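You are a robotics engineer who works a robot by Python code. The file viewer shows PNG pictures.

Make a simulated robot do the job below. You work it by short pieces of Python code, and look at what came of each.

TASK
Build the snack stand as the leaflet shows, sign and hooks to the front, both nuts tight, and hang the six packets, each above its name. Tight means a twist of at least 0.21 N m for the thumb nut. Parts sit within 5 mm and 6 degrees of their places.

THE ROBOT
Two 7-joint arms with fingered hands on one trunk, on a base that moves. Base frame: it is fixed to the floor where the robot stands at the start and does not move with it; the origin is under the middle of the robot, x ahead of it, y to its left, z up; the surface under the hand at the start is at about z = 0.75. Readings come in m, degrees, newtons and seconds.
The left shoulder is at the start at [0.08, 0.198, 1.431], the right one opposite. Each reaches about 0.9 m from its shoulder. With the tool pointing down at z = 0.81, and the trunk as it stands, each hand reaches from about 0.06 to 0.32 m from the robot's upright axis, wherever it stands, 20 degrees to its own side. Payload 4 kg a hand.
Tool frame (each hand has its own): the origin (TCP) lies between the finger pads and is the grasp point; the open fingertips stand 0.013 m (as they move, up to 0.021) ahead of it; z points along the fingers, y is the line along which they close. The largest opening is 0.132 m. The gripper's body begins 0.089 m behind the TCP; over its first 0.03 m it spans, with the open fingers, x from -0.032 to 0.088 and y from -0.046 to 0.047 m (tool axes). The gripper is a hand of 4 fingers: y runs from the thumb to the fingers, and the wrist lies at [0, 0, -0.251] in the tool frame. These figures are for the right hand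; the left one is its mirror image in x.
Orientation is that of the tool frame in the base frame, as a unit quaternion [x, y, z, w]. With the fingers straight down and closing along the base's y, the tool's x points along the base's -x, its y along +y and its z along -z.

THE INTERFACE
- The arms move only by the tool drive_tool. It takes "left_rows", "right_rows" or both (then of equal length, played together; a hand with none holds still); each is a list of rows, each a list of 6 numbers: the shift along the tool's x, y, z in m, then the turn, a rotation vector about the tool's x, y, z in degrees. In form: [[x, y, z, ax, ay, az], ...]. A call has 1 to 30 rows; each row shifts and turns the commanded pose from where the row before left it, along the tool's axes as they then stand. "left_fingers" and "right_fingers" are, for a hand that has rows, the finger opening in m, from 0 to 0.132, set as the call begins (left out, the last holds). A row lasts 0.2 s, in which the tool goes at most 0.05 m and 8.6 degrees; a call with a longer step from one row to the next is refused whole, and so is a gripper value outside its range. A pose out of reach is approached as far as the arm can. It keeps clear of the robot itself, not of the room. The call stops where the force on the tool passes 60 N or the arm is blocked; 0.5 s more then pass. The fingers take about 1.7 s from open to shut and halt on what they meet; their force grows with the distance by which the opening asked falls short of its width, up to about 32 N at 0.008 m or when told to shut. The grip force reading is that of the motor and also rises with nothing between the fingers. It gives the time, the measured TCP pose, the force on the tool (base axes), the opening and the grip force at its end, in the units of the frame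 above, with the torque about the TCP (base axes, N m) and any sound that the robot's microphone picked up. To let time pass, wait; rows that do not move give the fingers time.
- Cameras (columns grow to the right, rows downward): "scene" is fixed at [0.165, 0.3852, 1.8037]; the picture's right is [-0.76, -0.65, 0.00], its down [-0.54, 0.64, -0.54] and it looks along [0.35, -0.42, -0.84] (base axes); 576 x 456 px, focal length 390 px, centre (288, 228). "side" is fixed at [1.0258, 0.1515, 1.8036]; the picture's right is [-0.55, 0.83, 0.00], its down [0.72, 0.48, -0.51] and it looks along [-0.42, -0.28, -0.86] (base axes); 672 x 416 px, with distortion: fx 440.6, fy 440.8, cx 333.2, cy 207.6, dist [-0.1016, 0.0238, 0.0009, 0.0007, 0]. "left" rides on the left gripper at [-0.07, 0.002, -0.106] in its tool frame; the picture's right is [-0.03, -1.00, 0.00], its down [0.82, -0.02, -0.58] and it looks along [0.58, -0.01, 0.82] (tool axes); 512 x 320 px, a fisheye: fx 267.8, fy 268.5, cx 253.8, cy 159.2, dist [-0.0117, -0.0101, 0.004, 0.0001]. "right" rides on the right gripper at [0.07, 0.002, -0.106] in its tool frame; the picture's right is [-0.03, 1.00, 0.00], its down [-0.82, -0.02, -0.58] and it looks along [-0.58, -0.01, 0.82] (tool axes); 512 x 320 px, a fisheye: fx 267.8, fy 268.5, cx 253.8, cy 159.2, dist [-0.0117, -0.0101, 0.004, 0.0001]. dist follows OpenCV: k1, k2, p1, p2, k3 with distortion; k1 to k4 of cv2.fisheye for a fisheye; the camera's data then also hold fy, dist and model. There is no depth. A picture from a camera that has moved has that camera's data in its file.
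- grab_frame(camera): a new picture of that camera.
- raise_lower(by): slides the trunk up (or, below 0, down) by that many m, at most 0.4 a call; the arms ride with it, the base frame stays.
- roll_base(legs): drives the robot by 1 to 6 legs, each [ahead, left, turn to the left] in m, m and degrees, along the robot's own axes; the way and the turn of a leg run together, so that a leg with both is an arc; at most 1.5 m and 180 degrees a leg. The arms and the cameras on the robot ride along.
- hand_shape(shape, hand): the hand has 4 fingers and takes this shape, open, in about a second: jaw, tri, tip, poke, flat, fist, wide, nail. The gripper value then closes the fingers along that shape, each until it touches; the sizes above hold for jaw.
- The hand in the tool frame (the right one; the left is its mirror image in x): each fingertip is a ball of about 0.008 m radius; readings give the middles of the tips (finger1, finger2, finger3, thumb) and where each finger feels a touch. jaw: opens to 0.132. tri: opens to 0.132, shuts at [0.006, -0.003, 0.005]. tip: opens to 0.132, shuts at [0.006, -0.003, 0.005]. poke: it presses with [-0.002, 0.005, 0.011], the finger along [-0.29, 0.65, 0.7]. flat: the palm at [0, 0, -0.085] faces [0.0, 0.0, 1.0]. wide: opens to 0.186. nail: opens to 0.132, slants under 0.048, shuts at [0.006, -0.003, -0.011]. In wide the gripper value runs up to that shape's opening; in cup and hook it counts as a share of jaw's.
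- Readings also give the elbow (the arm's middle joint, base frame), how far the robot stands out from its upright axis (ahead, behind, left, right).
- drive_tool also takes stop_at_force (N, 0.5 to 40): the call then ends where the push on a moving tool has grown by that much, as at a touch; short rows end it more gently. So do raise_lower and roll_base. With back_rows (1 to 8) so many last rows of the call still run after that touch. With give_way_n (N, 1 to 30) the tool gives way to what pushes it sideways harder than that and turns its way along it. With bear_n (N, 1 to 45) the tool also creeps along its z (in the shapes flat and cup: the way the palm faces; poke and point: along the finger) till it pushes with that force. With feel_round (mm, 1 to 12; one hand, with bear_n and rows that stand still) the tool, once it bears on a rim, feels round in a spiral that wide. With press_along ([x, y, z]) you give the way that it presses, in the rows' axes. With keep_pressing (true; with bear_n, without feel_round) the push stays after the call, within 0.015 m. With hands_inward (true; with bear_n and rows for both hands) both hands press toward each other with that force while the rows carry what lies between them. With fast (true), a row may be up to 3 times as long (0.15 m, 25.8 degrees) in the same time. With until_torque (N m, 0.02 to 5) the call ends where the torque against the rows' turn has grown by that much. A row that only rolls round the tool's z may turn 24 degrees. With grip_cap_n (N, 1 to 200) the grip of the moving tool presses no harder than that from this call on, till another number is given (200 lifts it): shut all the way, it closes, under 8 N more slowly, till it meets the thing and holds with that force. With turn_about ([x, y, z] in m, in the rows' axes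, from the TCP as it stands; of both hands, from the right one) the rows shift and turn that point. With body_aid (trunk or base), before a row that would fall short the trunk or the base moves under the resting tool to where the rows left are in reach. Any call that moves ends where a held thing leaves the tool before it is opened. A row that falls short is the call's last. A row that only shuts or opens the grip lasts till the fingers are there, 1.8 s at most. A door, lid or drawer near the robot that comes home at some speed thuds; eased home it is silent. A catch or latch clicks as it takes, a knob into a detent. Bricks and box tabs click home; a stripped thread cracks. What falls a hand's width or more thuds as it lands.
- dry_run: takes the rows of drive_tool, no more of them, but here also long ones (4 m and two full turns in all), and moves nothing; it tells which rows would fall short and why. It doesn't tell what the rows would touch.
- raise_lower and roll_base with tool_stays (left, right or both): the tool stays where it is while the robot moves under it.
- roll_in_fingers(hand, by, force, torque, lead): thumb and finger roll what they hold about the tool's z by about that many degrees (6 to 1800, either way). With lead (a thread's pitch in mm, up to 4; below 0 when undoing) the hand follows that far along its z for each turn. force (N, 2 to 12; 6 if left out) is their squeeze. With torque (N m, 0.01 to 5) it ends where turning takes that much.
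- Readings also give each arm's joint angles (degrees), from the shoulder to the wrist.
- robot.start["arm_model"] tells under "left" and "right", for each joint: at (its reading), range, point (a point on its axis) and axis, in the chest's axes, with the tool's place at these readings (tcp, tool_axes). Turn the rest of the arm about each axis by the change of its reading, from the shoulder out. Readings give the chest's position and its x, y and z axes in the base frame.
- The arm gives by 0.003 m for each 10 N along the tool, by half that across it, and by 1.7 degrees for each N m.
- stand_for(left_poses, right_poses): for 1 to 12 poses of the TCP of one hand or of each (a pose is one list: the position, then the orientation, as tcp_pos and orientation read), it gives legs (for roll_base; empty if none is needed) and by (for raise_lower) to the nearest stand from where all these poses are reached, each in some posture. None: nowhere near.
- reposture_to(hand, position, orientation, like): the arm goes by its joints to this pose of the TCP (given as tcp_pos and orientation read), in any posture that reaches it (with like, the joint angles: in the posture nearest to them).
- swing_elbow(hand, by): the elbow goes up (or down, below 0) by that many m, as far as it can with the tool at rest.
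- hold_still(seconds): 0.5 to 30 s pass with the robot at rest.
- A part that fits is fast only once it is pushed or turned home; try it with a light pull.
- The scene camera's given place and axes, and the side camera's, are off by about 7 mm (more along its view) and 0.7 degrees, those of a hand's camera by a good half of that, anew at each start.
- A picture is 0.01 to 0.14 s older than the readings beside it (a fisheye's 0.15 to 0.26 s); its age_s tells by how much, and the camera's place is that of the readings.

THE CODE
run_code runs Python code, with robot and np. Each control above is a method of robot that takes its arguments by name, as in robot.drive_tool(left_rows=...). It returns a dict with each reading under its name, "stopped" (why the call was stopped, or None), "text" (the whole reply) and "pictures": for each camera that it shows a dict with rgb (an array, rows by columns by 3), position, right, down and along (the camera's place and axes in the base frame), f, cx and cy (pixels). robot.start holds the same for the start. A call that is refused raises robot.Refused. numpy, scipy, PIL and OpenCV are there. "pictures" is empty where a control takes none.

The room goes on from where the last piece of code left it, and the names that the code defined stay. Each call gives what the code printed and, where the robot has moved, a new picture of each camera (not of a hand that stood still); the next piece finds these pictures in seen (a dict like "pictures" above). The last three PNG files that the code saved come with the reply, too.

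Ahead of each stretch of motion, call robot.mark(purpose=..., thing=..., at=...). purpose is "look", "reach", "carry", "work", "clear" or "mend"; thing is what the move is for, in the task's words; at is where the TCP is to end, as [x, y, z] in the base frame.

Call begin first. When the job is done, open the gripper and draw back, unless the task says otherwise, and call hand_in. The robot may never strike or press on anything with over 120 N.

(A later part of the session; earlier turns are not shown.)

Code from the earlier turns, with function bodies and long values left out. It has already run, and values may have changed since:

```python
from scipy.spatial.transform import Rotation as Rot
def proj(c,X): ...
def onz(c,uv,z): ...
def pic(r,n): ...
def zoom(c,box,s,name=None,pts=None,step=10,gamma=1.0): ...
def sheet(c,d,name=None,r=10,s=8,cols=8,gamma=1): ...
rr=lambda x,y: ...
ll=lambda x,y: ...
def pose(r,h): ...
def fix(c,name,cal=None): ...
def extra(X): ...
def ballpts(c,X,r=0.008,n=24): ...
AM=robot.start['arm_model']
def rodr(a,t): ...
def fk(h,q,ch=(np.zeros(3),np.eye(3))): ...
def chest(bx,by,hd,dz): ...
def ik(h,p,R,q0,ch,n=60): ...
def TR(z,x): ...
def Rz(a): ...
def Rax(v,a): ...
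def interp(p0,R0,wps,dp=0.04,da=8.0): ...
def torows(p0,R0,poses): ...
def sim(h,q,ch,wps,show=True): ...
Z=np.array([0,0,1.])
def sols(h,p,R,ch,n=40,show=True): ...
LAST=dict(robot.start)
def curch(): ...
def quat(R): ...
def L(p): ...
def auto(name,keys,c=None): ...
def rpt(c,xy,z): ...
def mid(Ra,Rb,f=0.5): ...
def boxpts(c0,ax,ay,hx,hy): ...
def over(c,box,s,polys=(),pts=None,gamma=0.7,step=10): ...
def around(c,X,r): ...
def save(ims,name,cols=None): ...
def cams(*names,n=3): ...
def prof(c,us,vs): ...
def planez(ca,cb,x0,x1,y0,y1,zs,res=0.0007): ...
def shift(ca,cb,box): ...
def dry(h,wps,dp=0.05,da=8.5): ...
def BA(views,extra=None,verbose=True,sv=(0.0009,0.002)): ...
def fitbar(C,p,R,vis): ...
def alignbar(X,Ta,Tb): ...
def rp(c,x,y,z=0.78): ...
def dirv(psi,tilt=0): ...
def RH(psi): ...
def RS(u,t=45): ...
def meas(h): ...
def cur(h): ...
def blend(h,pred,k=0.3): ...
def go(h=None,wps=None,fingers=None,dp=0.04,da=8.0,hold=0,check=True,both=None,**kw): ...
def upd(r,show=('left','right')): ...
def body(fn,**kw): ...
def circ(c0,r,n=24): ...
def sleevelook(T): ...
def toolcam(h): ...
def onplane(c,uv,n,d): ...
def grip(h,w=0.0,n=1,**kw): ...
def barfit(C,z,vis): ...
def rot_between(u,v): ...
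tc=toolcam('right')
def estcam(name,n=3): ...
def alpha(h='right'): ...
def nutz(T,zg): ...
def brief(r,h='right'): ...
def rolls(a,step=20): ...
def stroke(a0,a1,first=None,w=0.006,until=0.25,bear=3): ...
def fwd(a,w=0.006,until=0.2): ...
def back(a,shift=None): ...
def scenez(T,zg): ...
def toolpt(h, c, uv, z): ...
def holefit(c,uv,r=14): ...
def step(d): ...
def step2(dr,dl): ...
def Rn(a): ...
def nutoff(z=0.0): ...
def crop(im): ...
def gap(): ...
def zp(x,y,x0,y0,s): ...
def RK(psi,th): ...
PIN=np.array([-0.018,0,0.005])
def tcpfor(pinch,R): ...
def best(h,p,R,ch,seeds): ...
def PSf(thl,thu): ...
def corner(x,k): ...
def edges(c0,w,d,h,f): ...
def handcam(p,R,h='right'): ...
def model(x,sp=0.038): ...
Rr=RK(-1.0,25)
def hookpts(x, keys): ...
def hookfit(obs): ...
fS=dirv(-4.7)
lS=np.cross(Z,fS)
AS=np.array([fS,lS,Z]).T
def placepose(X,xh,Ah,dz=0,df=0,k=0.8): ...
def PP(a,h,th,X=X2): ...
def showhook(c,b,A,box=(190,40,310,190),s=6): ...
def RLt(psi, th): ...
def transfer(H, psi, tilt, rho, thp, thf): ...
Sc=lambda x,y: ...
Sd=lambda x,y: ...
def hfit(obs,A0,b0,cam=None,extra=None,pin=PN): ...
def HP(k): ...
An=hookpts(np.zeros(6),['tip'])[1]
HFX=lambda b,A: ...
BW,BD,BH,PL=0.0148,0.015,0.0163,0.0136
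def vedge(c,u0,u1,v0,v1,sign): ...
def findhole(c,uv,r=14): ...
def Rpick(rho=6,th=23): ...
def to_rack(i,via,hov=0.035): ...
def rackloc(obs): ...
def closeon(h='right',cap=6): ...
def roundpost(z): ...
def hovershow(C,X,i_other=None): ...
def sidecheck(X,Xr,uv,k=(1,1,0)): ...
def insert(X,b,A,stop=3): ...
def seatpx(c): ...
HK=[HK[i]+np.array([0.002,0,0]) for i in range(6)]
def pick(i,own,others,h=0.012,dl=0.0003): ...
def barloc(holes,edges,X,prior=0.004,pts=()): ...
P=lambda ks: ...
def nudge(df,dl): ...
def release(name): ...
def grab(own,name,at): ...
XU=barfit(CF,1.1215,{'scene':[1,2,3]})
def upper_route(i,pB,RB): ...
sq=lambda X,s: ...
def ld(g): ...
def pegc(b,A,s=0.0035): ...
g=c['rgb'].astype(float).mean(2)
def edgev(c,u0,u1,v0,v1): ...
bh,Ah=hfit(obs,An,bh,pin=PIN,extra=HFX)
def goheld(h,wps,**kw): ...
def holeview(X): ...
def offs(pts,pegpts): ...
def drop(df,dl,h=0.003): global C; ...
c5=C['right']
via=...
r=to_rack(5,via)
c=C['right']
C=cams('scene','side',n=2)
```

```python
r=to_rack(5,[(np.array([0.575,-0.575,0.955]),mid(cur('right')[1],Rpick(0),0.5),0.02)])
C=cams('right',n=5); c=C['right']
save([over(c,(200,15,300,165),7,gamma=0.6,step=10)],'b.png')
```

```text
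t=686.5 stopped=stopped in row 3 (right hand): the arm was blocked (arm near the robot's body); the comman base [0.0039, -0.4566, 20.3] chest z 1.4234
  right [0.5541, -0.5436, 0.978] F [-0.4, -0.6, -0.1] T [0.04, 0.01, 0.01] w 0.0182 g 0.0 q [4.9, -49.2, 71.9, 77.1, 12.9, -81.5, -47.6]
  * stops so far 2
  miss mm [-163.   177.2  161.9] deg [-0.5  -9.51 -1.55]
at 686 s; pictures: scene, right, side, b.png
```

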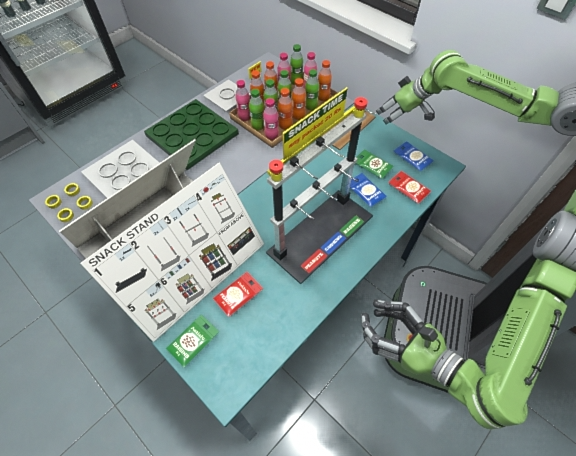

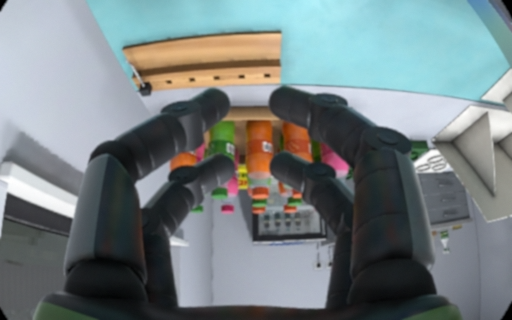

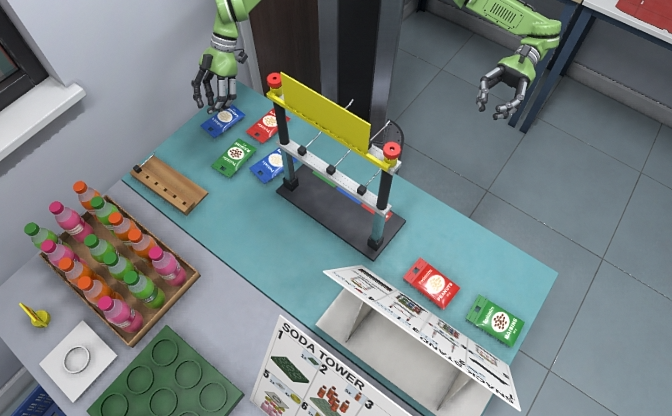

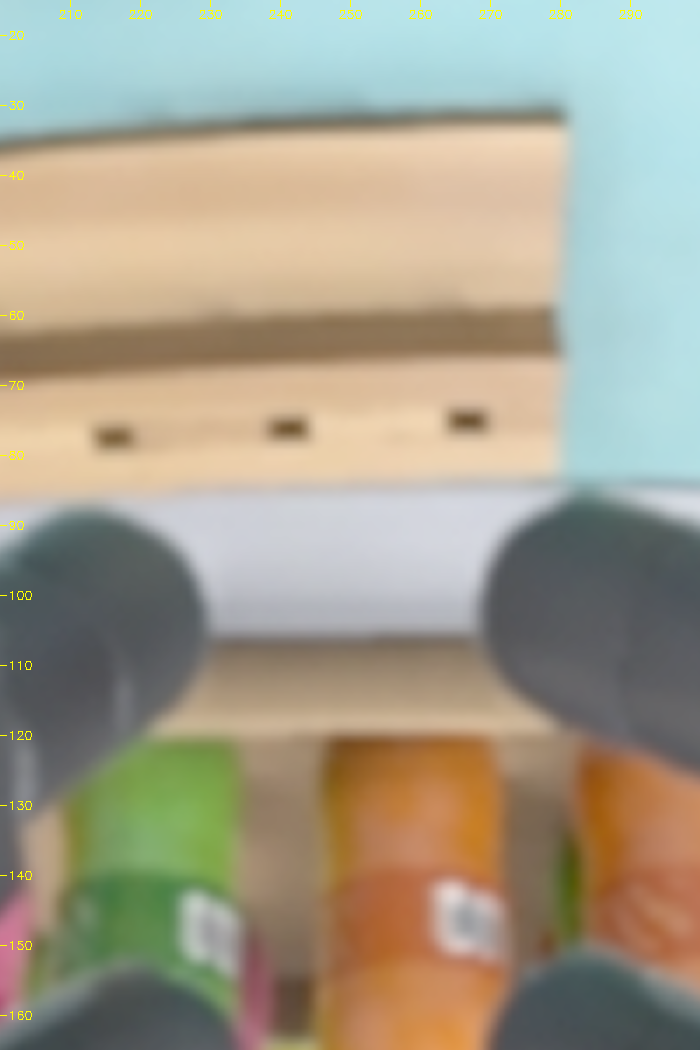

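```python
ch=curch(); q0=np.array(LAST['right_joint angles']); pT=np.array([0.655,-0.675,0.91]); RT=Rpick(0)
for seed in ([25,0,50,45,10,-70,-75],[35,-15,55,55,20,-70,-80]):
    q1,e=ik('right',pT,RT,seed,ch); print('q1',np.round(q1),e)
    for s in np.linspace(0,1,6):
        t,Rt,ps,ax=fk('right',q0+s*(q1-q0),ch); print(np.round(t,3),'elbow(chest)',np.round(ch[1].T@(ps[3]-ch[0]),3),'wrist',np.round(ps[5],3))
print(AM['right']['P'],AM['right']['A'])
```

```text
q1 [ 29. -13.  57.  48.  27. -82. -74.] 3.763298969405968e-06
[ 0.551 -0.544  0.978] elbow(chest) [ 0.05  -0.194 -0.25 ] wrist [ 0.416 -0.538  1.19 ]
[ 0.573 -0.564  0.957] elbow(chest) [ 0.075 -0.196 -0.258] wrist [ 0.446 -0.556  1.174]
[ 0.595 -0.587  0.94 ] elbow(chest) [ 0.101 -0.202 -0.263] wrist [ 0.477 -0.578  1.161]
[ 0.617 -0.613  0.926] elbow(chest) [ 0.126 -0.213 -0.264] wrist [ 0.506 -0.605  1.152]
[ 0.637 -0.642  0.916] elbow(chest) [ 0.15  -0.229 -0.263] wrist [ 0.533 -0.637  1.145]
[ 0.655 -0.675  0.91 ] elbow(chest) [ 0.172 -0.248 -0.258] wrist [ 0.557 -0.673  1.141]
q1 [ 29. -12.  56.  48.  27. -83. -74.] 9.404488916028377e-07
[ 0.551 -0.544  0.978] elbow(chest) [ 0.05  -0.194 -0.25 ] wrist [ 0.416 -0.538  1.19 ]
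[ 0.573 -0.564  0.957] elbow(chest) [ 0.075 -0.196 -0.258] wrist [ 0.446 -0.556  1.174]
[ 0.595 -0.587  0.94 ] elbow(chest) [ 0.101 -0.202 -0.263] wrist [ 0.477 -0.578  1.161]
[ 0.616 -0.613  0.926] elbow(chest) [ 0.126 -0.213 -0.265] wrist [ 0.506 -0.605  1.152]
[ 0.637 -0.642  0.916] elbow(chest) [ 0.15  -0.229 -0.264] wrist [ 0.533 -0.637  1.145]
[ 0.655 -0.675  0.91 ] elbow(chest) [ 0.172 -0.248 -0.259] wrist [ 0.557 -0.673  1.141]
[[ 0.0782 -0.1963  0.1004]
 [ 0.0784 -0.1964  0.0004]
 [-0.0199 -0.1393 -0.1233]
 [ 0.059  -0.1852 -0.2688]
 [ 0.1488 -0.2373 -0.262 ]
 [ 0.3126 -0.3325 -0.1774]
 [ 0.3127 -0.3326 -0.2474]] [[ 1.09999898e-03 -7.99999260e-04 -9.99999075e-01]
 [-5.02297139e-01 -8.64695076e-01  9.99994305e-05]
 [-5.02297139e-01 -8.64695076e-01  9.99994305e-05]
 [-5.02297139e-01 -8.64695076e-01  9.99994305e-05]
 [ 7.89697418e-01 -4.58698500e-01  4.07398668e-01]
 [ 8.65510901e-01 -4.34005466e-02 -4.99006285e-01]
 [ 1.29999838e-03 -8.99998875e-04 -9.99998750e-01]]
at 686 s; pictures: none, as the robot has not moved
```

```python
for seed in ([29,10,25,58,27,-83,-74],[29,25,0,65,27,-83,-74]):
    q1,e=ik('right',pT,RT,seed,ch); print('q1',np.round(q1),e)
    for s in np.linspace(0,1,6):
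        t,Rt,ps,ax=fk('right',q0+s*(q1-q0),ch); print(np.round(t,3),'j3 pt',np.round(ch[1].T@(ps[2]-ch[0]),3),'elbow',np.round(ch[1].T@(ps[3]-ch[0]),3))
for qq in ([0.8, -51.9, 72.5, 79.5, 9.5, -81.0, -42.7],[-7.4, -46.7, 70.0, 76.0, 3.3, -80.8, -33.1]): print(np.round(ch[1].T@(fk('right',qq,ch)[2][2]-ch[0]),3))
```

```text
q1 [ 29.  -3.  32.  70.  30. -91. -71.] 6.812717137772755e-05
[ 0.551 -0.544  0.978] j3 pt [-0.048 -0.186 -0.11 ] elbow [ 0.05  -0.194 -0.25 ]
[ 0.57  -0.565  0.956] j3 pt [-0.028 -0.178 -0.129] elbow [ 0.072 -0.196 -0.267]
[ 0.591 -0.587  0.937] j3 pt [-0.004 -0.175 -0.144] elbow [ 0.097 -0.201 -0.28 ]
[ 0.612 -0.613  0.923] j3 pt [ 0.021 -0.176 -0.156] elbow [ 0.123 -0.212 -0.29 ]
[ 0.634 -0.642  0.914] j3 pt [ 0.047 -0.182 -0.164] elbow [ 0.148 -0.228 -0.295]
[ 0.655 -0.675  0.91 ] j3 pt [ 0.072 -0.193 -0.167] elbow [ 0.172 -0.248 -0.296]
q1 [ 29.   9.   7.  87.  32. -96. -68.] 7.20675151592591e-06
[ 0.551 -0.544  0.978] j3 pt [-0.048 -0.186 -0.11 ] elbow [ 0.05  -0.194 -0.25 ]
[ 0.569 -0.565  0.951] j3 pt [-0.022 -0.179 -0.133] elbow [ 0.071 -0.195 -0.276]
[ 0.589 -0.588  0.93 ] j3 pt [ 0.007 -0.178 -0.151] elbow [ 0.096 -0.201 -0.296]
[ 0.611 -0.613  0.916] j3 pt [ 0.039 -0.183 -0.162] elbow [ 0.123 -0.212 -0.309]
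[ 0.634 -0.642  0.909] j3 pt [ 0.071 -0.193 -0.167] elbow [ 0.149 -0.228 -0.316]
[ 0.655 -0.675  0.91 ] j3 pt [ 0.101 -0.209 -0.166] elbow [ 0.173 -0.249 -0.316]
[-0.054 -0.195 -0.103]
[-0.043 -0.212 -0.115]
at 686 s; pictures: none, as the robot has not moved
```

```python
robot.mark(purpose='reach',thing='hook 6',at=[0.727,-0.724,0.785])
q1,e=ik('right',pT,RT,[29,20,5,65,27,-83,-74],ch)
r=body('reposture_to',hand='right',position=[float(v) for v in pT],orientation=[float(v) for v in Rot.from_matrix(RT).as_quat()],like=[float(v) for v in q1])
assert r['stopped'] is None
Rr=Rpick(0); g=HK[5]+0.0115*Z-Rr@PIN
r=go('right',[(g-0.035*Rr[:,2],Rr,0.03)],fingers=0.0175)
C=cams('right',n=5); c=C['right']
save([over(c,(200,15,300,165),7,gamma=0.6,step=10)],'b.png')
```

```text
Traceback (most recent call last):
  File "code240", line 3, in <module>
    r=body('reposture_to',hand='right',position=[float(v) for v in pT],orientation=[float(v) for v in Rot.from_matrix(RT).as_quat()],like=[float(v) for v in q1])
  File "code49", line 42, in body
    r=upd(getattr(robot,fn)(**kw)); EST.clear(); return r
          ~~~~~~~~~~~~~~~~~^^^^^^
Refused: it found no way there; nothing moved
at 686 s; pictures: scene, side
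```

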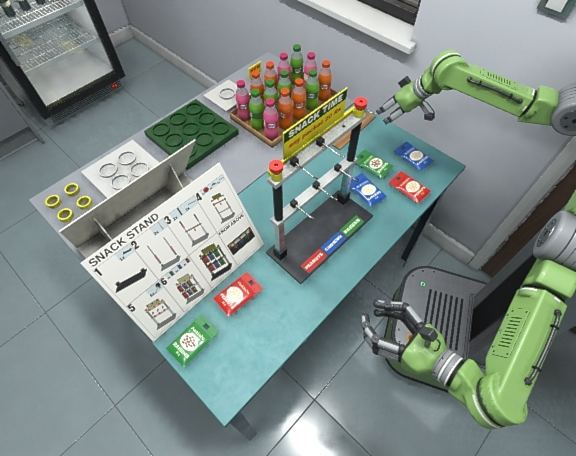

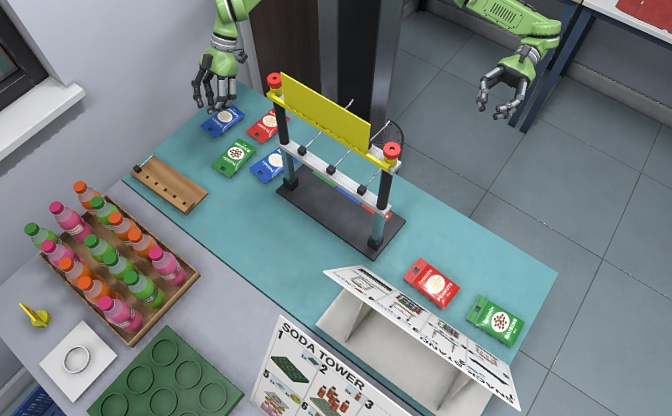

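```python
p,R=cur('right'); fw=dirv(24)
Rr=Rpick(0); g=HK[5]+0.0115*Z-Rr@PIN
w=[(p+0.03*fw-0.008*Z,R,0.011),(p+0.10*fw-0.04*Z,mid(R,Rr,0.3),0.026),(np.array([0.685,-0.60,0.885]),mid(R,Rr,0.8),0.035),(g-0.035*Rr[:,2],Rr,0.03)]
Q=sim('right',q0,ch,w)
print(dry('right',w))
r=go('right',w,fingers=0.0175)
C=cams('right',n=5); c=C['right']
save([over(c,(200,15,300,165),7,gamma=0.6,step=10)],'b.png')
```

```text
[ 0.582 -0.531  0.97 ] [  4 -41  70  70  12 -81 -47] err 0.000 elbow [ 0.15 -0.61  1.17]
[ 0.645 -0.503  0.938] [  3 -20  63  52  12 -79 -47] err 0.000 elbow [ 0.23 -0.59  1.17]
[ 0.685 -0.6    0.885] [ 18  -6  52  40  19 -73 -66] err 0.000 elbow [ 0.28 -0.61  1.17]
[ 0.717 -0.721  0.816] [ 33  20  28  24  21 -57 -90] err 0.000 elbow [ 0.35 -0.66  1.18]
every row is in reach
right fingertips at the last pose, as now bent (base frame): [[0.704, -0.703, 0.803], [0.737, -0.703, 0.817], [0.736, -0.737, 0.817], [0.703, -0.737, 0.803]]
t=690.8 stopped=None base [0.0039, -0.4566, 20.3] chest z 1.43
  right [0.7175, -0.7217, 0.8147] F [0.7, 0.3, 0.2] T [-0.02, -0.02, 0.0] w 0.0182 g 0.1 q [33.4, 19.4, 27.4, 24.1, 21.6, -56.4, -90.4]
  * stops so far 2
  miss mm [ 0.4 -0.9 -1.4] deg [ 0.18 -0.07  0.1 ]
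at 691 s; pictures: scene, right, side, b.png
```

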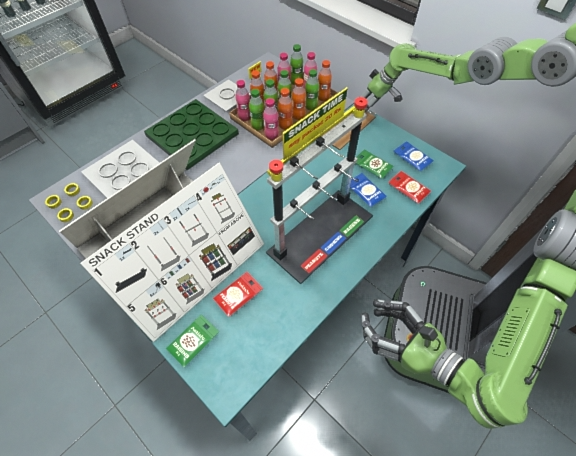

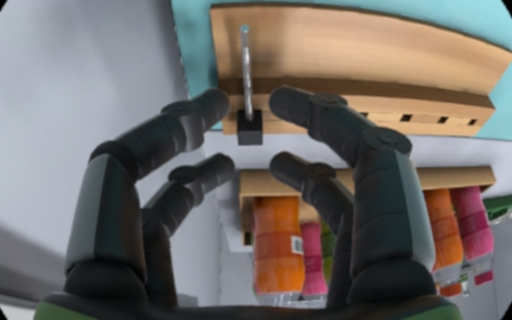

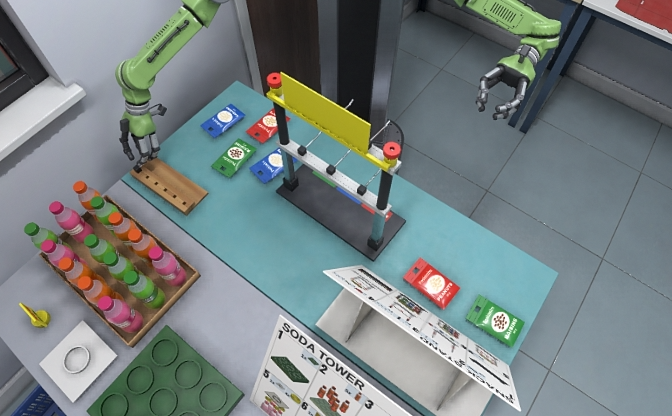

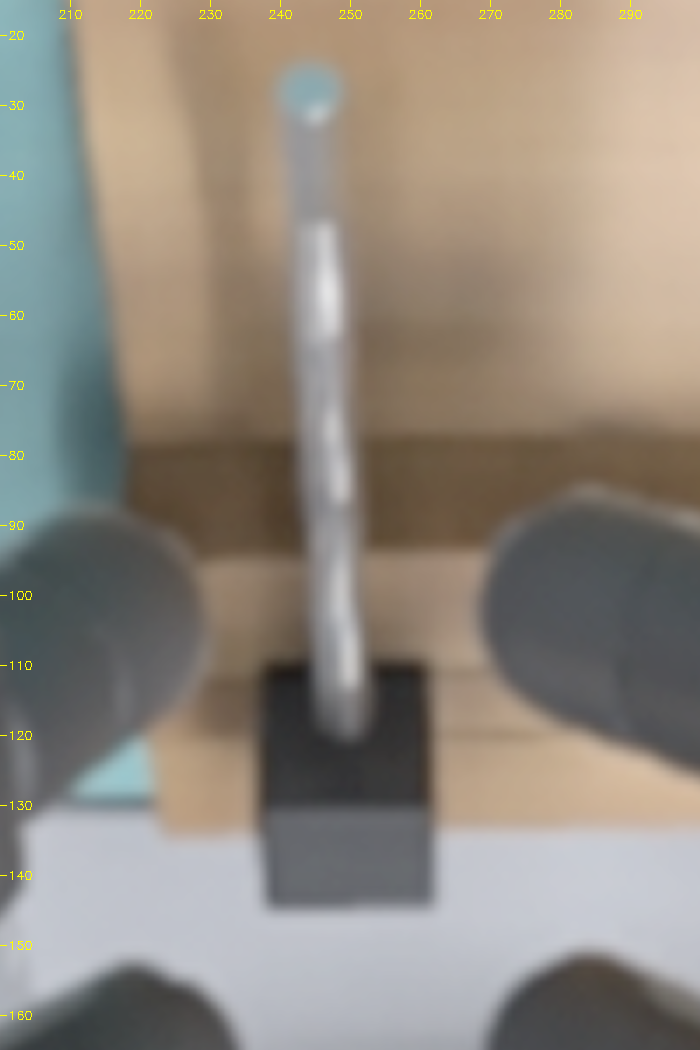

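```python
own={(-1,-1,0):(237.6,110.0),(-1,1,0):(261.0,109.7),(-1,-1,1):(237.0,130.2),(-1,1,1):(262.0,130.0),(1,-1,1):(238.0,144.8),(1,1,1):(262.0,144.4),'tip':(244.3,28.3)}
C,A1=pick(5,own,[])
```

```text
rack shift [-3.7 -1.  -0.1] [-0.03  0.02  0.07] res 0.7 0.24
b [-0.0101 -0.0009  0.0487] rot (hook axes) [ 0.3 -0.1 -0.2] pinch [-9.7  1.  43.4] res 0.52 wire angle 112.9
by size [-0.   0.   0.1]
t=692.7 stopped=None base [0.0039, -0.4566, 20.3] chest z 1.43
  right [0.7275, -0.7197, 0.7847] F [1.1, -0.3, -0.3] T [-0.01, 0.01, -0.01] w 0.0182 g 0.2 q [33.0, 34.9, 9.0, 17.1, 19.4, -44.7, -95.1]
  * stops so far 2
  miss mm [0.5 2.1 0.4] deg [ 0.13 -0.16  0.07]
None
at 693 s; pictures: scene, right, side, b.png
```

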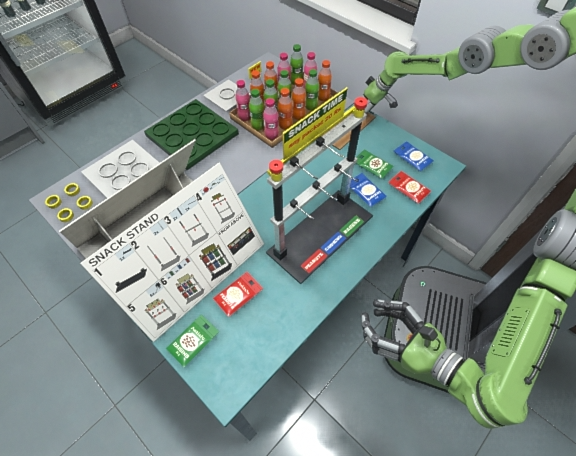

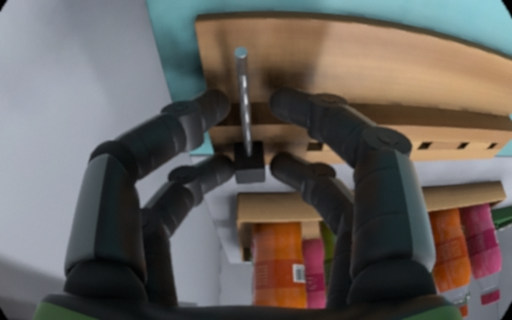

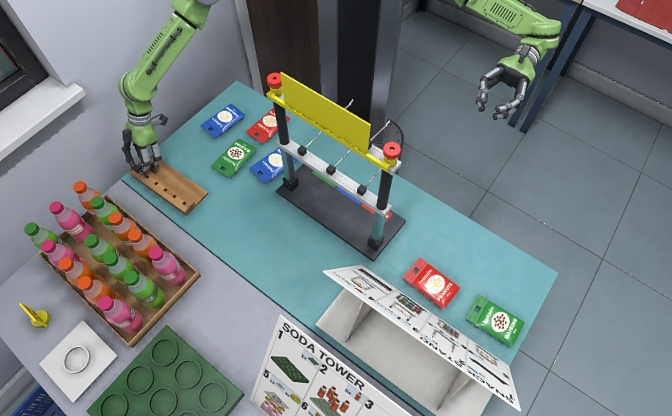

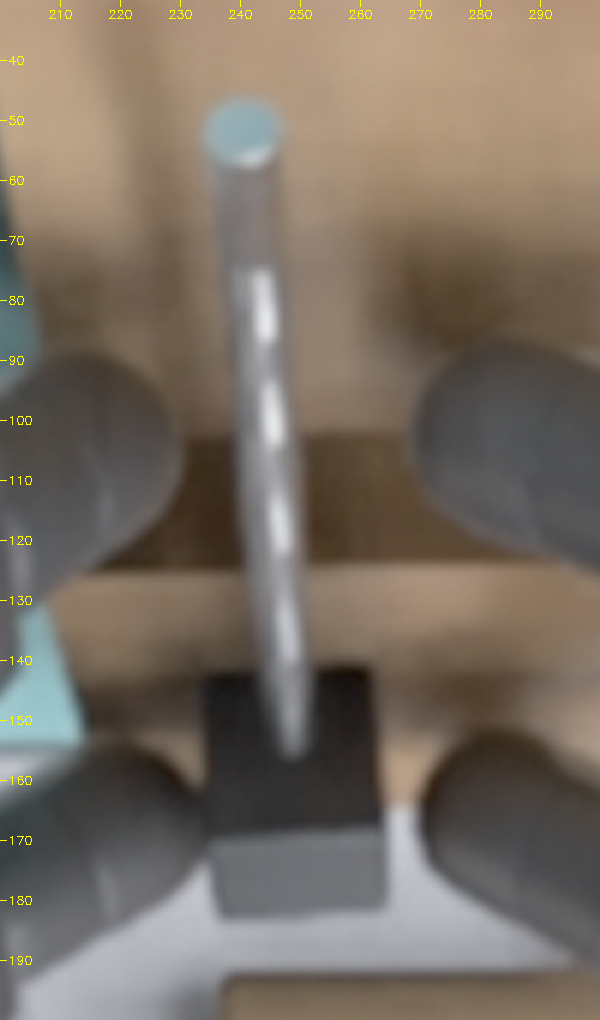

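```python
own={(-1,-1,0):(233.7,142.3),(-1,1,0):(261.7,141.0),(-1,-1,1):(234.2,169.3),(-1,1,1):(264.3,167.5),(1,-1,1):(236.5,183.2),(1,1,1):(264.7,181.3),'tip':(240.6,52.2)}
b1,A1=hfit(own,An,np.array([-0.014,0,0.015]),pin=PIN)
r=closeon(); p,R=cur('right')
robot.mark(purpose='carry',thing='hook 6',at=[0.522,-0.266,1.133])
r=goheld('right',[(p+0.016*Z,R,0.005),(p+0.035*Z,R,0.012)],stop_at_force=5); print(r['right_fingertips'])
C=cams('right',n=4); save([over(C['right'],(200,30,300,200),6,gamma=0.6)],'b.png')
pB,RB=placepose(XU[3]+[0,0.001,0.002]-0.010*lS,bh,Ah,0.008,-0.015)
route6=lambda pB,RB:[(np.array([0.68,-0.58,0.88]),RK(-3,28),0.032),(np.array([0.59,-0.47,0.98]),RK(-4,36),0.032),(np.array([0.495,-0.43,1.07]),RK(-4.7,42),0.032),(np.array([0.468,-0.34,1.14]),RK(-4.7,44),0.032)]+upper_route(3,pB,RB)[3:]
Q=sim('right',np.array(LAST['right_joint angles']),curch(),route6(pB,RB)); print(dry('right',route6(pB,RB)))
```

```text
b [-0.0129 -0.0013  0.0153] rot (hook axes) [-2.7 -1.5 -0. ] pinch [ 0.6  0.8 11.5] res 0.71 wire angle 113.5
t=694.7 stopped=None base [0.0039, -0.4566, 20.3] chest z 1.43
  * stops so far 2
  g 5.7 [[0.0178, 0.0069, 0.0037], [-0.018, 0.013, 0.0049], [-0.0177, -0.0149, 0.0051], [0.018, -0.0062, 0.0042]] [None, [-0.0195, 0.0071, 0.0043], [-0.018, -0.0089, 0.0054], None] [0.14, -0.28, 0.05]
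t=696.8 stopped=None base [0.0039, -0.4566, 20.3] chest z 1.43
  right [0.726, -0.72, 0.8186] F [-0.4, -0.1, -0.2] T [-0.03, 0.0, 0.01] w 0.0051 g 6.1 q [33.0, 22.4, 25.7, 22.3, 21.3, -55.8, -90.2]
  * right_touch [None, [-0.0192, 0.0072, 0.0033], [-0.0183, -0.009, 0.0047], None]
  * stops so far 2
  miss mm [-1.2  1.2 -0.8] deg [ 0.09 -0.11  0.05]
[[0.0178, 0.0069, 0.0037], [-0.018, 0.013, 0.0049], [-0.0177, -0.0149, 0.0051], [0.018, -0.0062, 0.0042]]
[ 0.68 -0.58  0.88] [ 15 -10  53  41  14 -67 -62] err 0.000 elbow [ 0.26 -0.6   1.17]
[ 0.59 -0.47  0.98] [ -7 -37  72  63   3 -79 -33] err 0.000 elbow [ 0.17 -0.6   1.18]
[ 0.495 -0.43   1.07 ] [-27 -57  82  82  -4 -96 -10] err 0.000 elbow [ 0.12 -0.64  1.2 ]
[ 0.468 -0.34   1.14 ] [ -43  -44   91   69   -2 -116    6] err 0.000 elbow [ 0.16 -0.59  1.22]
[ 0.478 -0.278  1.158] [ -42  -22   93   46   12 -126   10] err 0.000 elbow [ 0.2  -0.52  1.25]
[ 0.506 -0.275  1.154] [ -35  -10   91   36   23 -130    9] err 0.000 elbow [ 0.23 -0.5   1.27]
every row is in reach
right fingertips at the last pose, as now bent (base frame): [[0.494, -0.267, 1.141], [0.527, -0.263, 1.156], [0.524, -0.291, 1.156], [0.492, -0.279, 1.141]]
at 697 s; pictures: scene, right, side, b.png
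```

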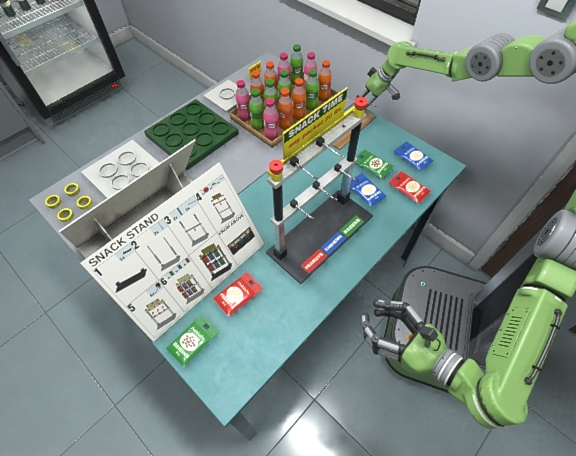

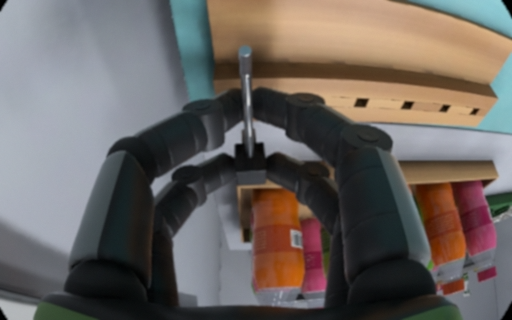

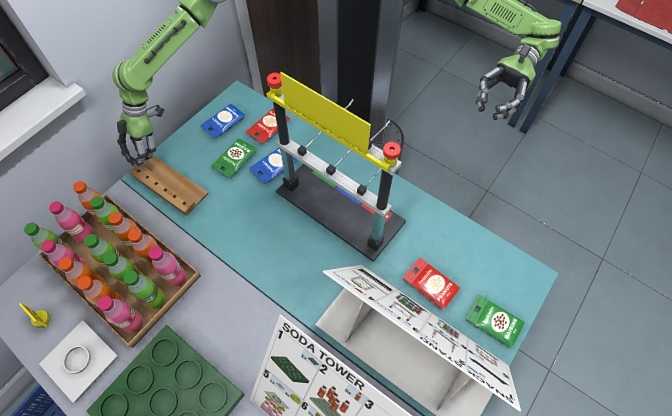

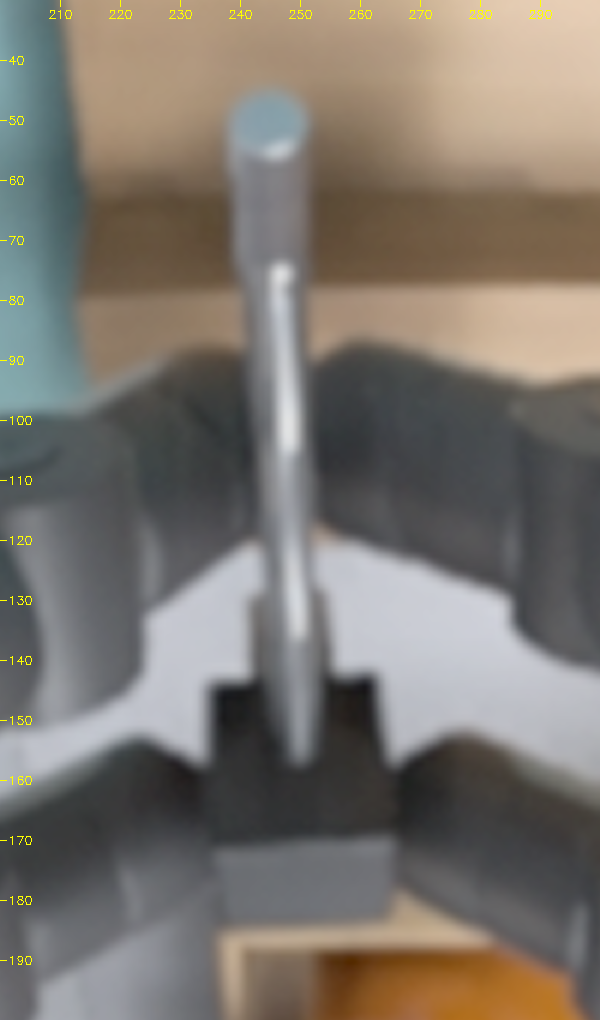

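```python
obs={(-1,-1,0):(234.7,143.7),(-1,1,0):(262.7,142.5),(-1,-1,1):(235.5,171.0),(-1,1,1):(265.5,169.2),(1,-1,1):(237,184.2),(1,1,1):(265,182.8),'tip':(245,50.7)}
bh,Ah=hfit(obs,An,b1,pin=PIN,extra=HFX); print(np.round(proj(tc,pegc(bh,Ah,0.0037)),1).tolist())
c=C['right']
save([over(c,(100,120,260,300),6,gamma=0.5,step=10),over(c5,(0,90,160,270),6,gamma=0.6,step=10)],'b.png')
print(c5['position'])
```

```text
b [-0.013  -0.0009  0.014 ] rot (hook axes) [-2.6 -2.3 -0.8] pinch [ 1.2  0.4 10.3] res 0.47 wire angle 112.7
[[241.3, 127.5], [254.4, 126.8], [254.6, 134.7], [242.0, 135.3]]
[ 0.39950439 -0.16131549  1.2450924 ]
at 697 s; pictures: b.png
```

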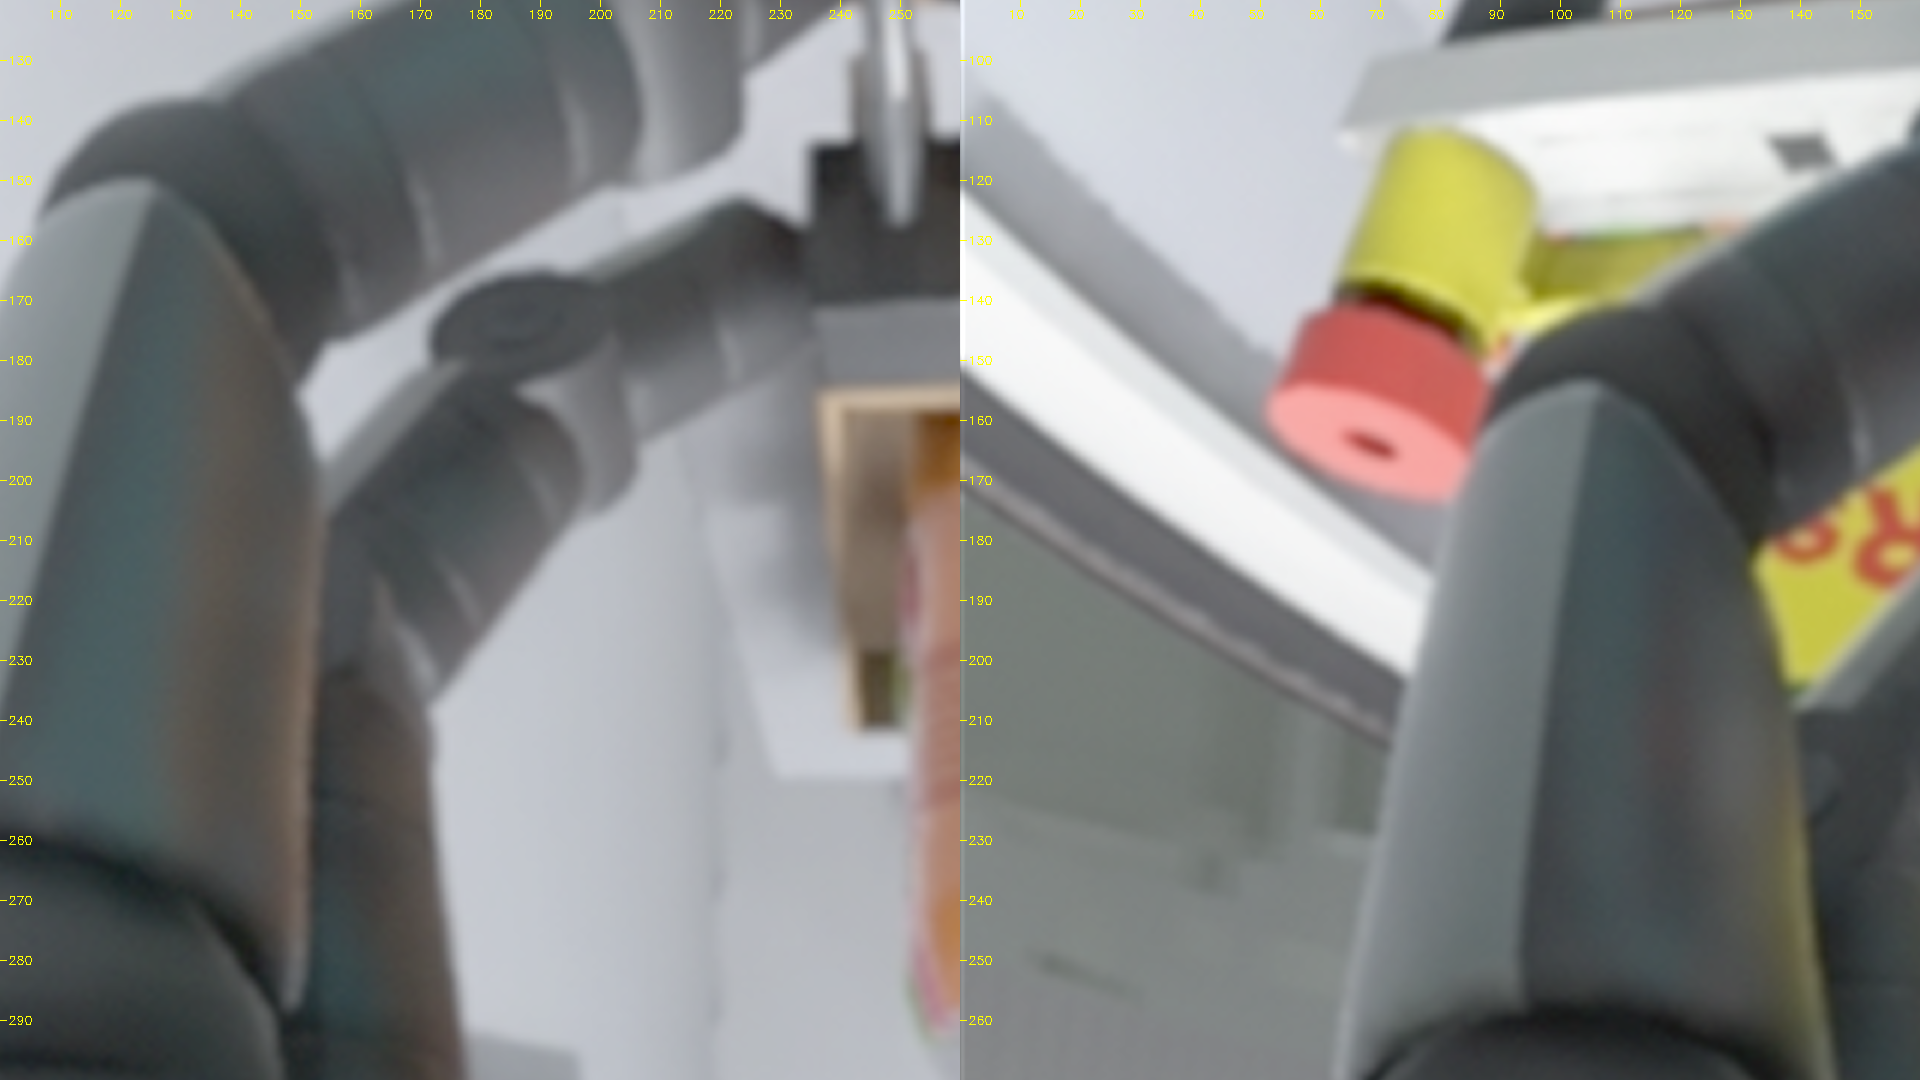

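```python
print('DIP disc',np.round(onplane(tc,np.array([(186.5,174),(171.5,176)]),[1,0,0],-0.008)*1000,1))
print('far mid link',np.round(onplane(tc,np.array([(155,201),(168,187)]),[1,0,0],-0.016)*1000,1))
print('near PIP',np.round(onplane(tc,np.array([(107,155),(118,140),(98,200),(90,250)]),[1,0,0],0.020)*1000,1))
n0=XU[4]+[0,0.001,0]
print('nut',np.round((onplane(c5,np.array([(68.3,164),(51,158.5),(86,170),(70,141),(76,137)]),fS,n0@fS)-n0)@AS*1000,1))
pD,RD=placepose(XU[3]+[0,0,0.0025],bh,Ah,-PL,0)
for q in [(-18,-33,-15),(-18,-42,-35),(-18,-42,-50)]: print(np.round((pD+RD@np.array(q)/1000-n0)@AS*1000,1))
```

```text
DIP disc [[ -8.  -29.9 -11.6]
 [ -8.  -37.1 -13. ]]
far mid link [[-16.  -45.2 -21.8]
 [-16.  -41.1 -11.7]]
near PIP [[ 20.  -51.4 -35.4]
 [ 20.  -51.3 -25. ]
 [ 20.  -43.3 -58.9]
 [ 20.  -37.6 -76.7]]
nut [[ -0.   -0.5  46.9]
 [ -0.  -24.4  41.9]
 [ -0.   20.5  51.8]
 [ -0.   -7.7  25.7]
 [ -0.   -2.1  22.1]]
[-6.5 22.9 29.9]
[-14.2  13.2  47.9]
[-20.1  12.6  61.7]
at 697 s; pictures: none, as the robot has not moved
```

```python
X6=XU[3]+[-0.0006,0.0008,0.0026]
pC,RC=placepose(X6,bh,Ah,0.0035,0,k=0.1)
w=route6(pC,RC)[:4]+[(pC-0.045*fS+0.008*Z,mid(RK(-4.7,44),RC,0.6),0.03),(pC-0.016*fS+0.004*Z,RC,0.016)]
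r=goheld('right',w)
assert r['stopped'] is None
robot.mark(purpose='work',thing='hook 6',at=[0.522,-0.266,1.133])
r=goheld('right',[(pC+0.002*Z-0.003*fS,RC,0.005),(pC,RC,0.003)],hold=1,stop_at_force=2.5)
C=cams('right',n=6); c=C['right']
holeview(X6)
save([over(c,(385,110,435,160),14,gamma=0.7,step=5),over(c,(60,90,190,220),6,gamma=0.6,step=10)],'c.png')
```

```text
t=703.1 stopped=None base [0.0039, -0.4566, 20.3] chest z 1.4277
  right [0.5074, -0.2633, 1.1504] F [-0.4, 0.9, 0.0] T [0.0, 0.02, 0.04] w 0.0051 g 6.2 q [-34.5, -7.8, 88.8, 36.7, 25.2, -129.9, 8.8]
  * right_touch [None, [-0.018, 0.0073, 0.0035], [-0.0177, -0.0086, 0.0051], None]
  * stops so far 2
  miss mm [ 2.  -0.8 -2.7] deg [-0.2  -0.06  0.06]
t=704.5 stopped=None base [0.0039, -0.4566, 20.3] chest z 1.4277
  right [0.5218, -0.2634, 1.1497] F [-0.2, 0.0, -0.2] T [0.0, 0.02, 0.05] w 0.0051 g 6.3 q [-32.8, -5.2, 86.6, 35.8, 24.7, -128.3, 6.6]
  * right_touch [None, [-0.0176, 0.0068, 0.0045], [-0.0176, -0.009, 0.0047], None]
  * stops so far 2
  miss mm [0.4 0.4 0.6] deg [-0.2  -0.06  0.06]
hole px [[240.6, 121.9], [254.6, 121.5], [254.8, 129.7], [241.4, 130.1]]
peg px [[241.3, 127.5], [254.4, 126.8], [254.6, 134.7], [242.0, 135.3]]
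at 704 s; pictures: scene, right, side, b.png, c.png
```

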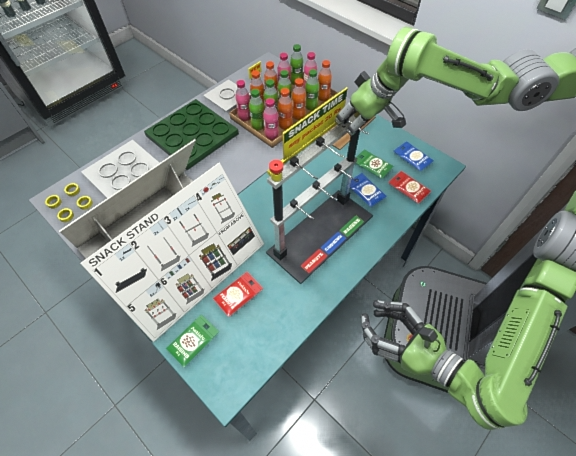

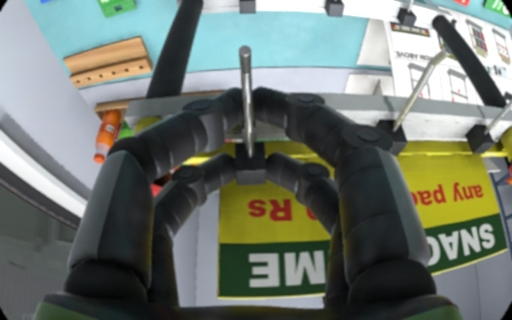

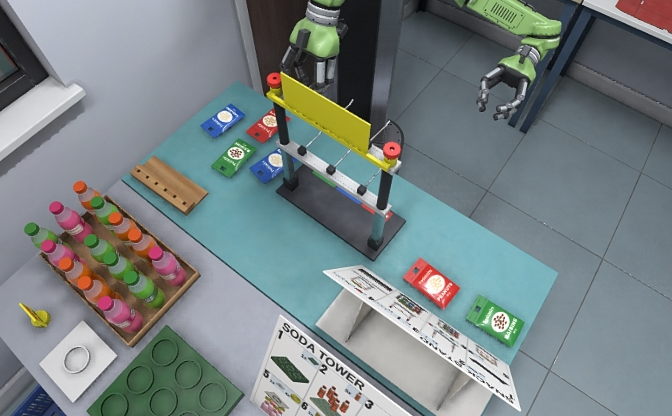

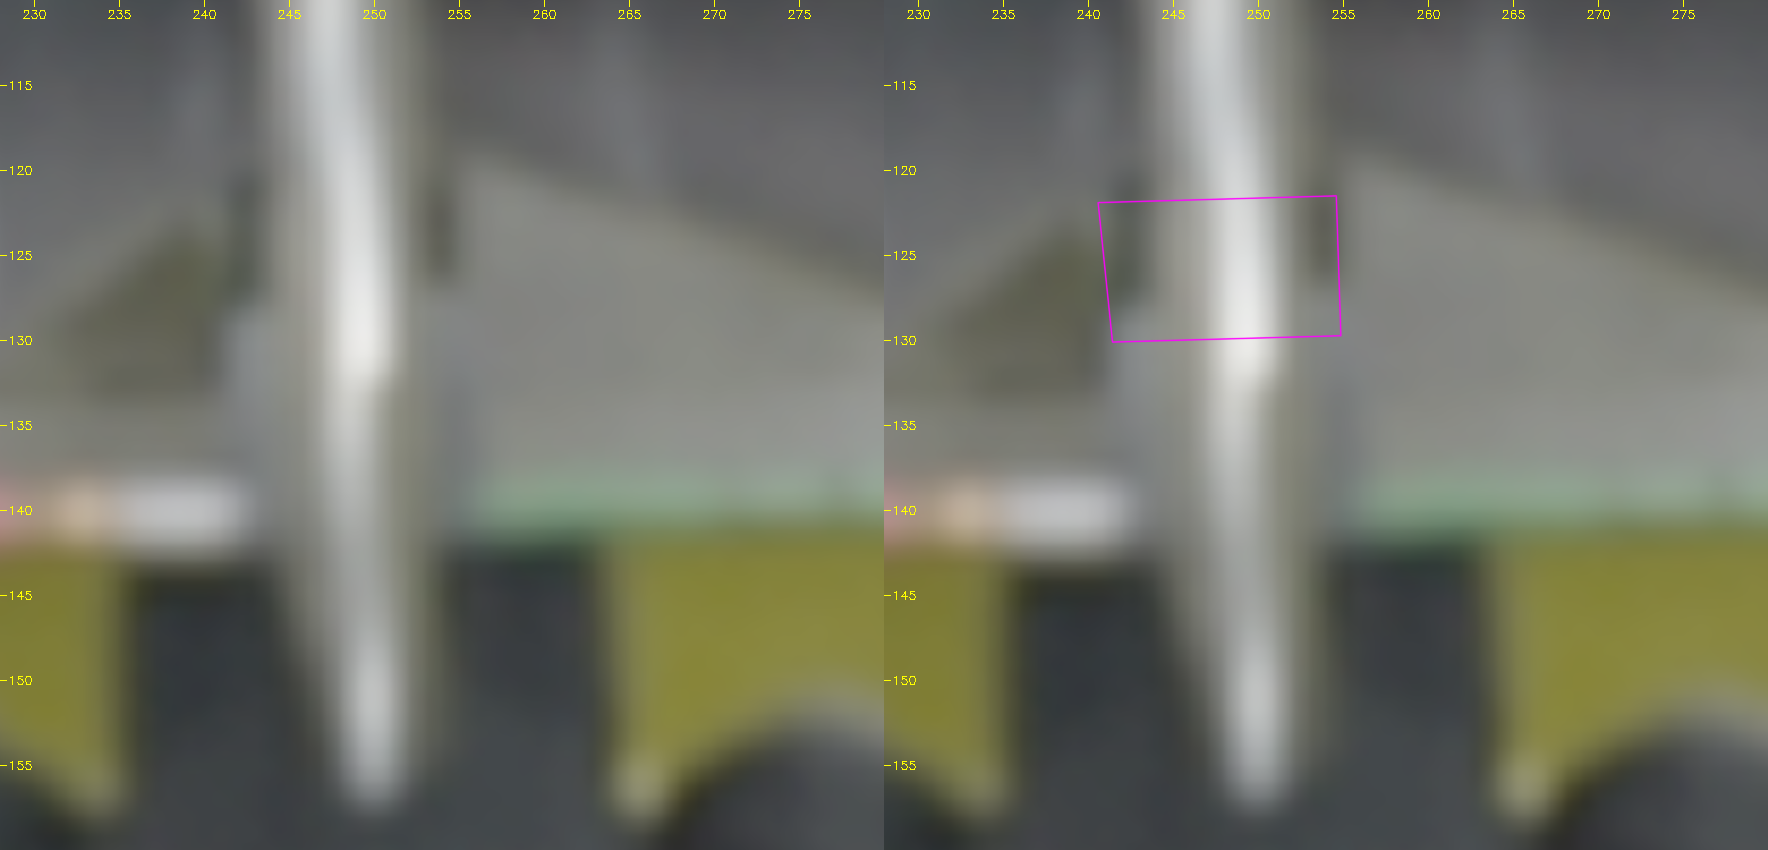

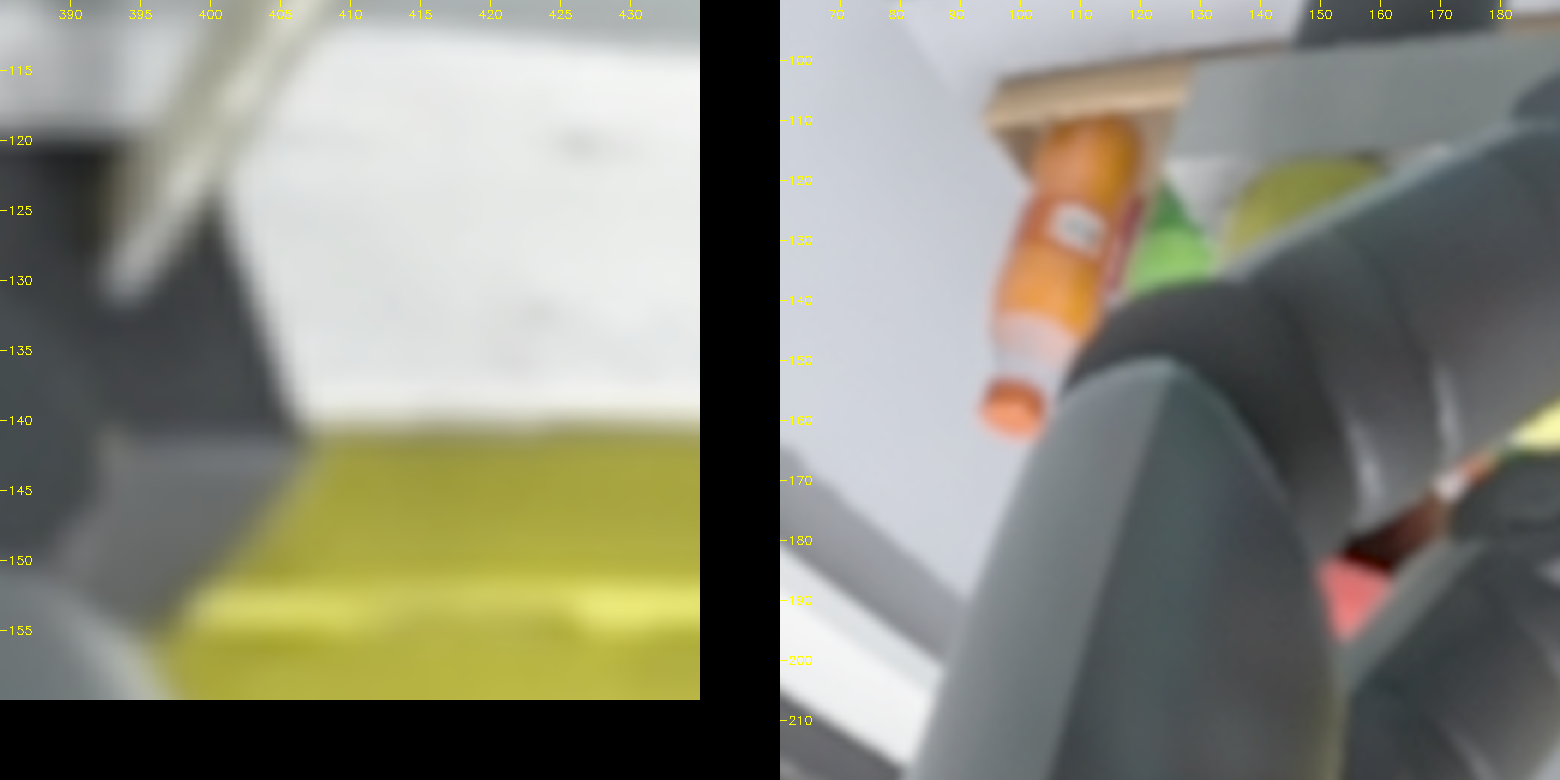

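```python
def chk(p,R,b,A,hole_u,vb,blk):
    hc=handcam(p,R); pb=p+R@(b-PL*A[:,2])
    for dz in (2,3,4,5):
        z=pb[2]-dz/1000; Q=(onz(hc,np.array([(hole_u,vb-12),(hole_u,vb)]),z)-pb)@AS*1000; B=(onz(hc,np.array([blk]),z+0.017)-pb)[0]@AS*1000
        print(dz,'hole lat',round(Q[0,1],1),'back edge',round(Q[1,0],1),'block-hole',round(B[1]-Q[0,1],1),round(B[0]-Q[1,0],1))
    return pb
print(chk(*cur('right'),bh,Ah,248.0,137.7,(406.5,141.3)))
b5h=np.array([-0.0128,0.0014,0.015]); A5h=An@Rot.from_rotvec(np.radians([1.9,1.5,0.9])).as_matrix(); R5=AS@Rot.from_rotvec(np.radians([0.5,0.3,0.2])).as_matrix()@A5h.T
print(chk(np.array([0.5442,-0.1792,1.1273])-R5@(b5h-PL*A5h[:,2]),R5,b5h,A5h,256.1,139.0,(413,144.8)))
```

```text
2 hole lat 0.1 back edge 9.6 block-hole 91.3 -19.7
3 hole lat 0.0 back edge 11.1 block-hole 92.5 -19.6
4 hole lat -0.0 back edge 12.6 block-hole 93.7 -19.5
5 hole lat -0.1 back edge 14.0 block-hole 94.9 -19.4
[ 0.53946778 -0.2665589   1.12844878]
2 hole lat 1.3 back edge 13.9 block-hole 92.0 -21.4
3 hole lat 1.2 back edge 15.5 block-hole 93.2 -21.4
4 hole lat 1.2 back edge 17.0 block-hole 94.5 -21.3
5 hole lat 1.1 back edge 18.6 block-hole 95.7 -21.2
[ 0.5442 -0.1792  1.1273]
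at 704 s; pictures: none, as the robot has not moved
```

```python
r=drop(-0.0011,0.0,h=0.0036)
```

```text
t=707.4 stopped=stopped in row 11 (right hand): the force on the tool changed by as much as was asked; the base [0.0039, -0.4566, 20.3] chest z 1.4277
  right [0.5219, -0.2633, 1.1333] F [-0.5, -1.6, -0.3] T [-0.04, 0.01, -0.02] w 0.0053 g 5.7 q [-33.0, -5.7, 83.1, 39.0, 24.0, -127.2, 6.4]
  * right_touch [None, [-0.0189, 0.0072, 0.0039], [-0.0182, -0.0088, 0.0049], None]
  * stops so far 2
  miss mm [1.5 0.3 1.4] deg [-0.11 -0.04 -0.07]
sank 16.39999999999997
at 707 s; pictures: scene, right, side, b.png
```

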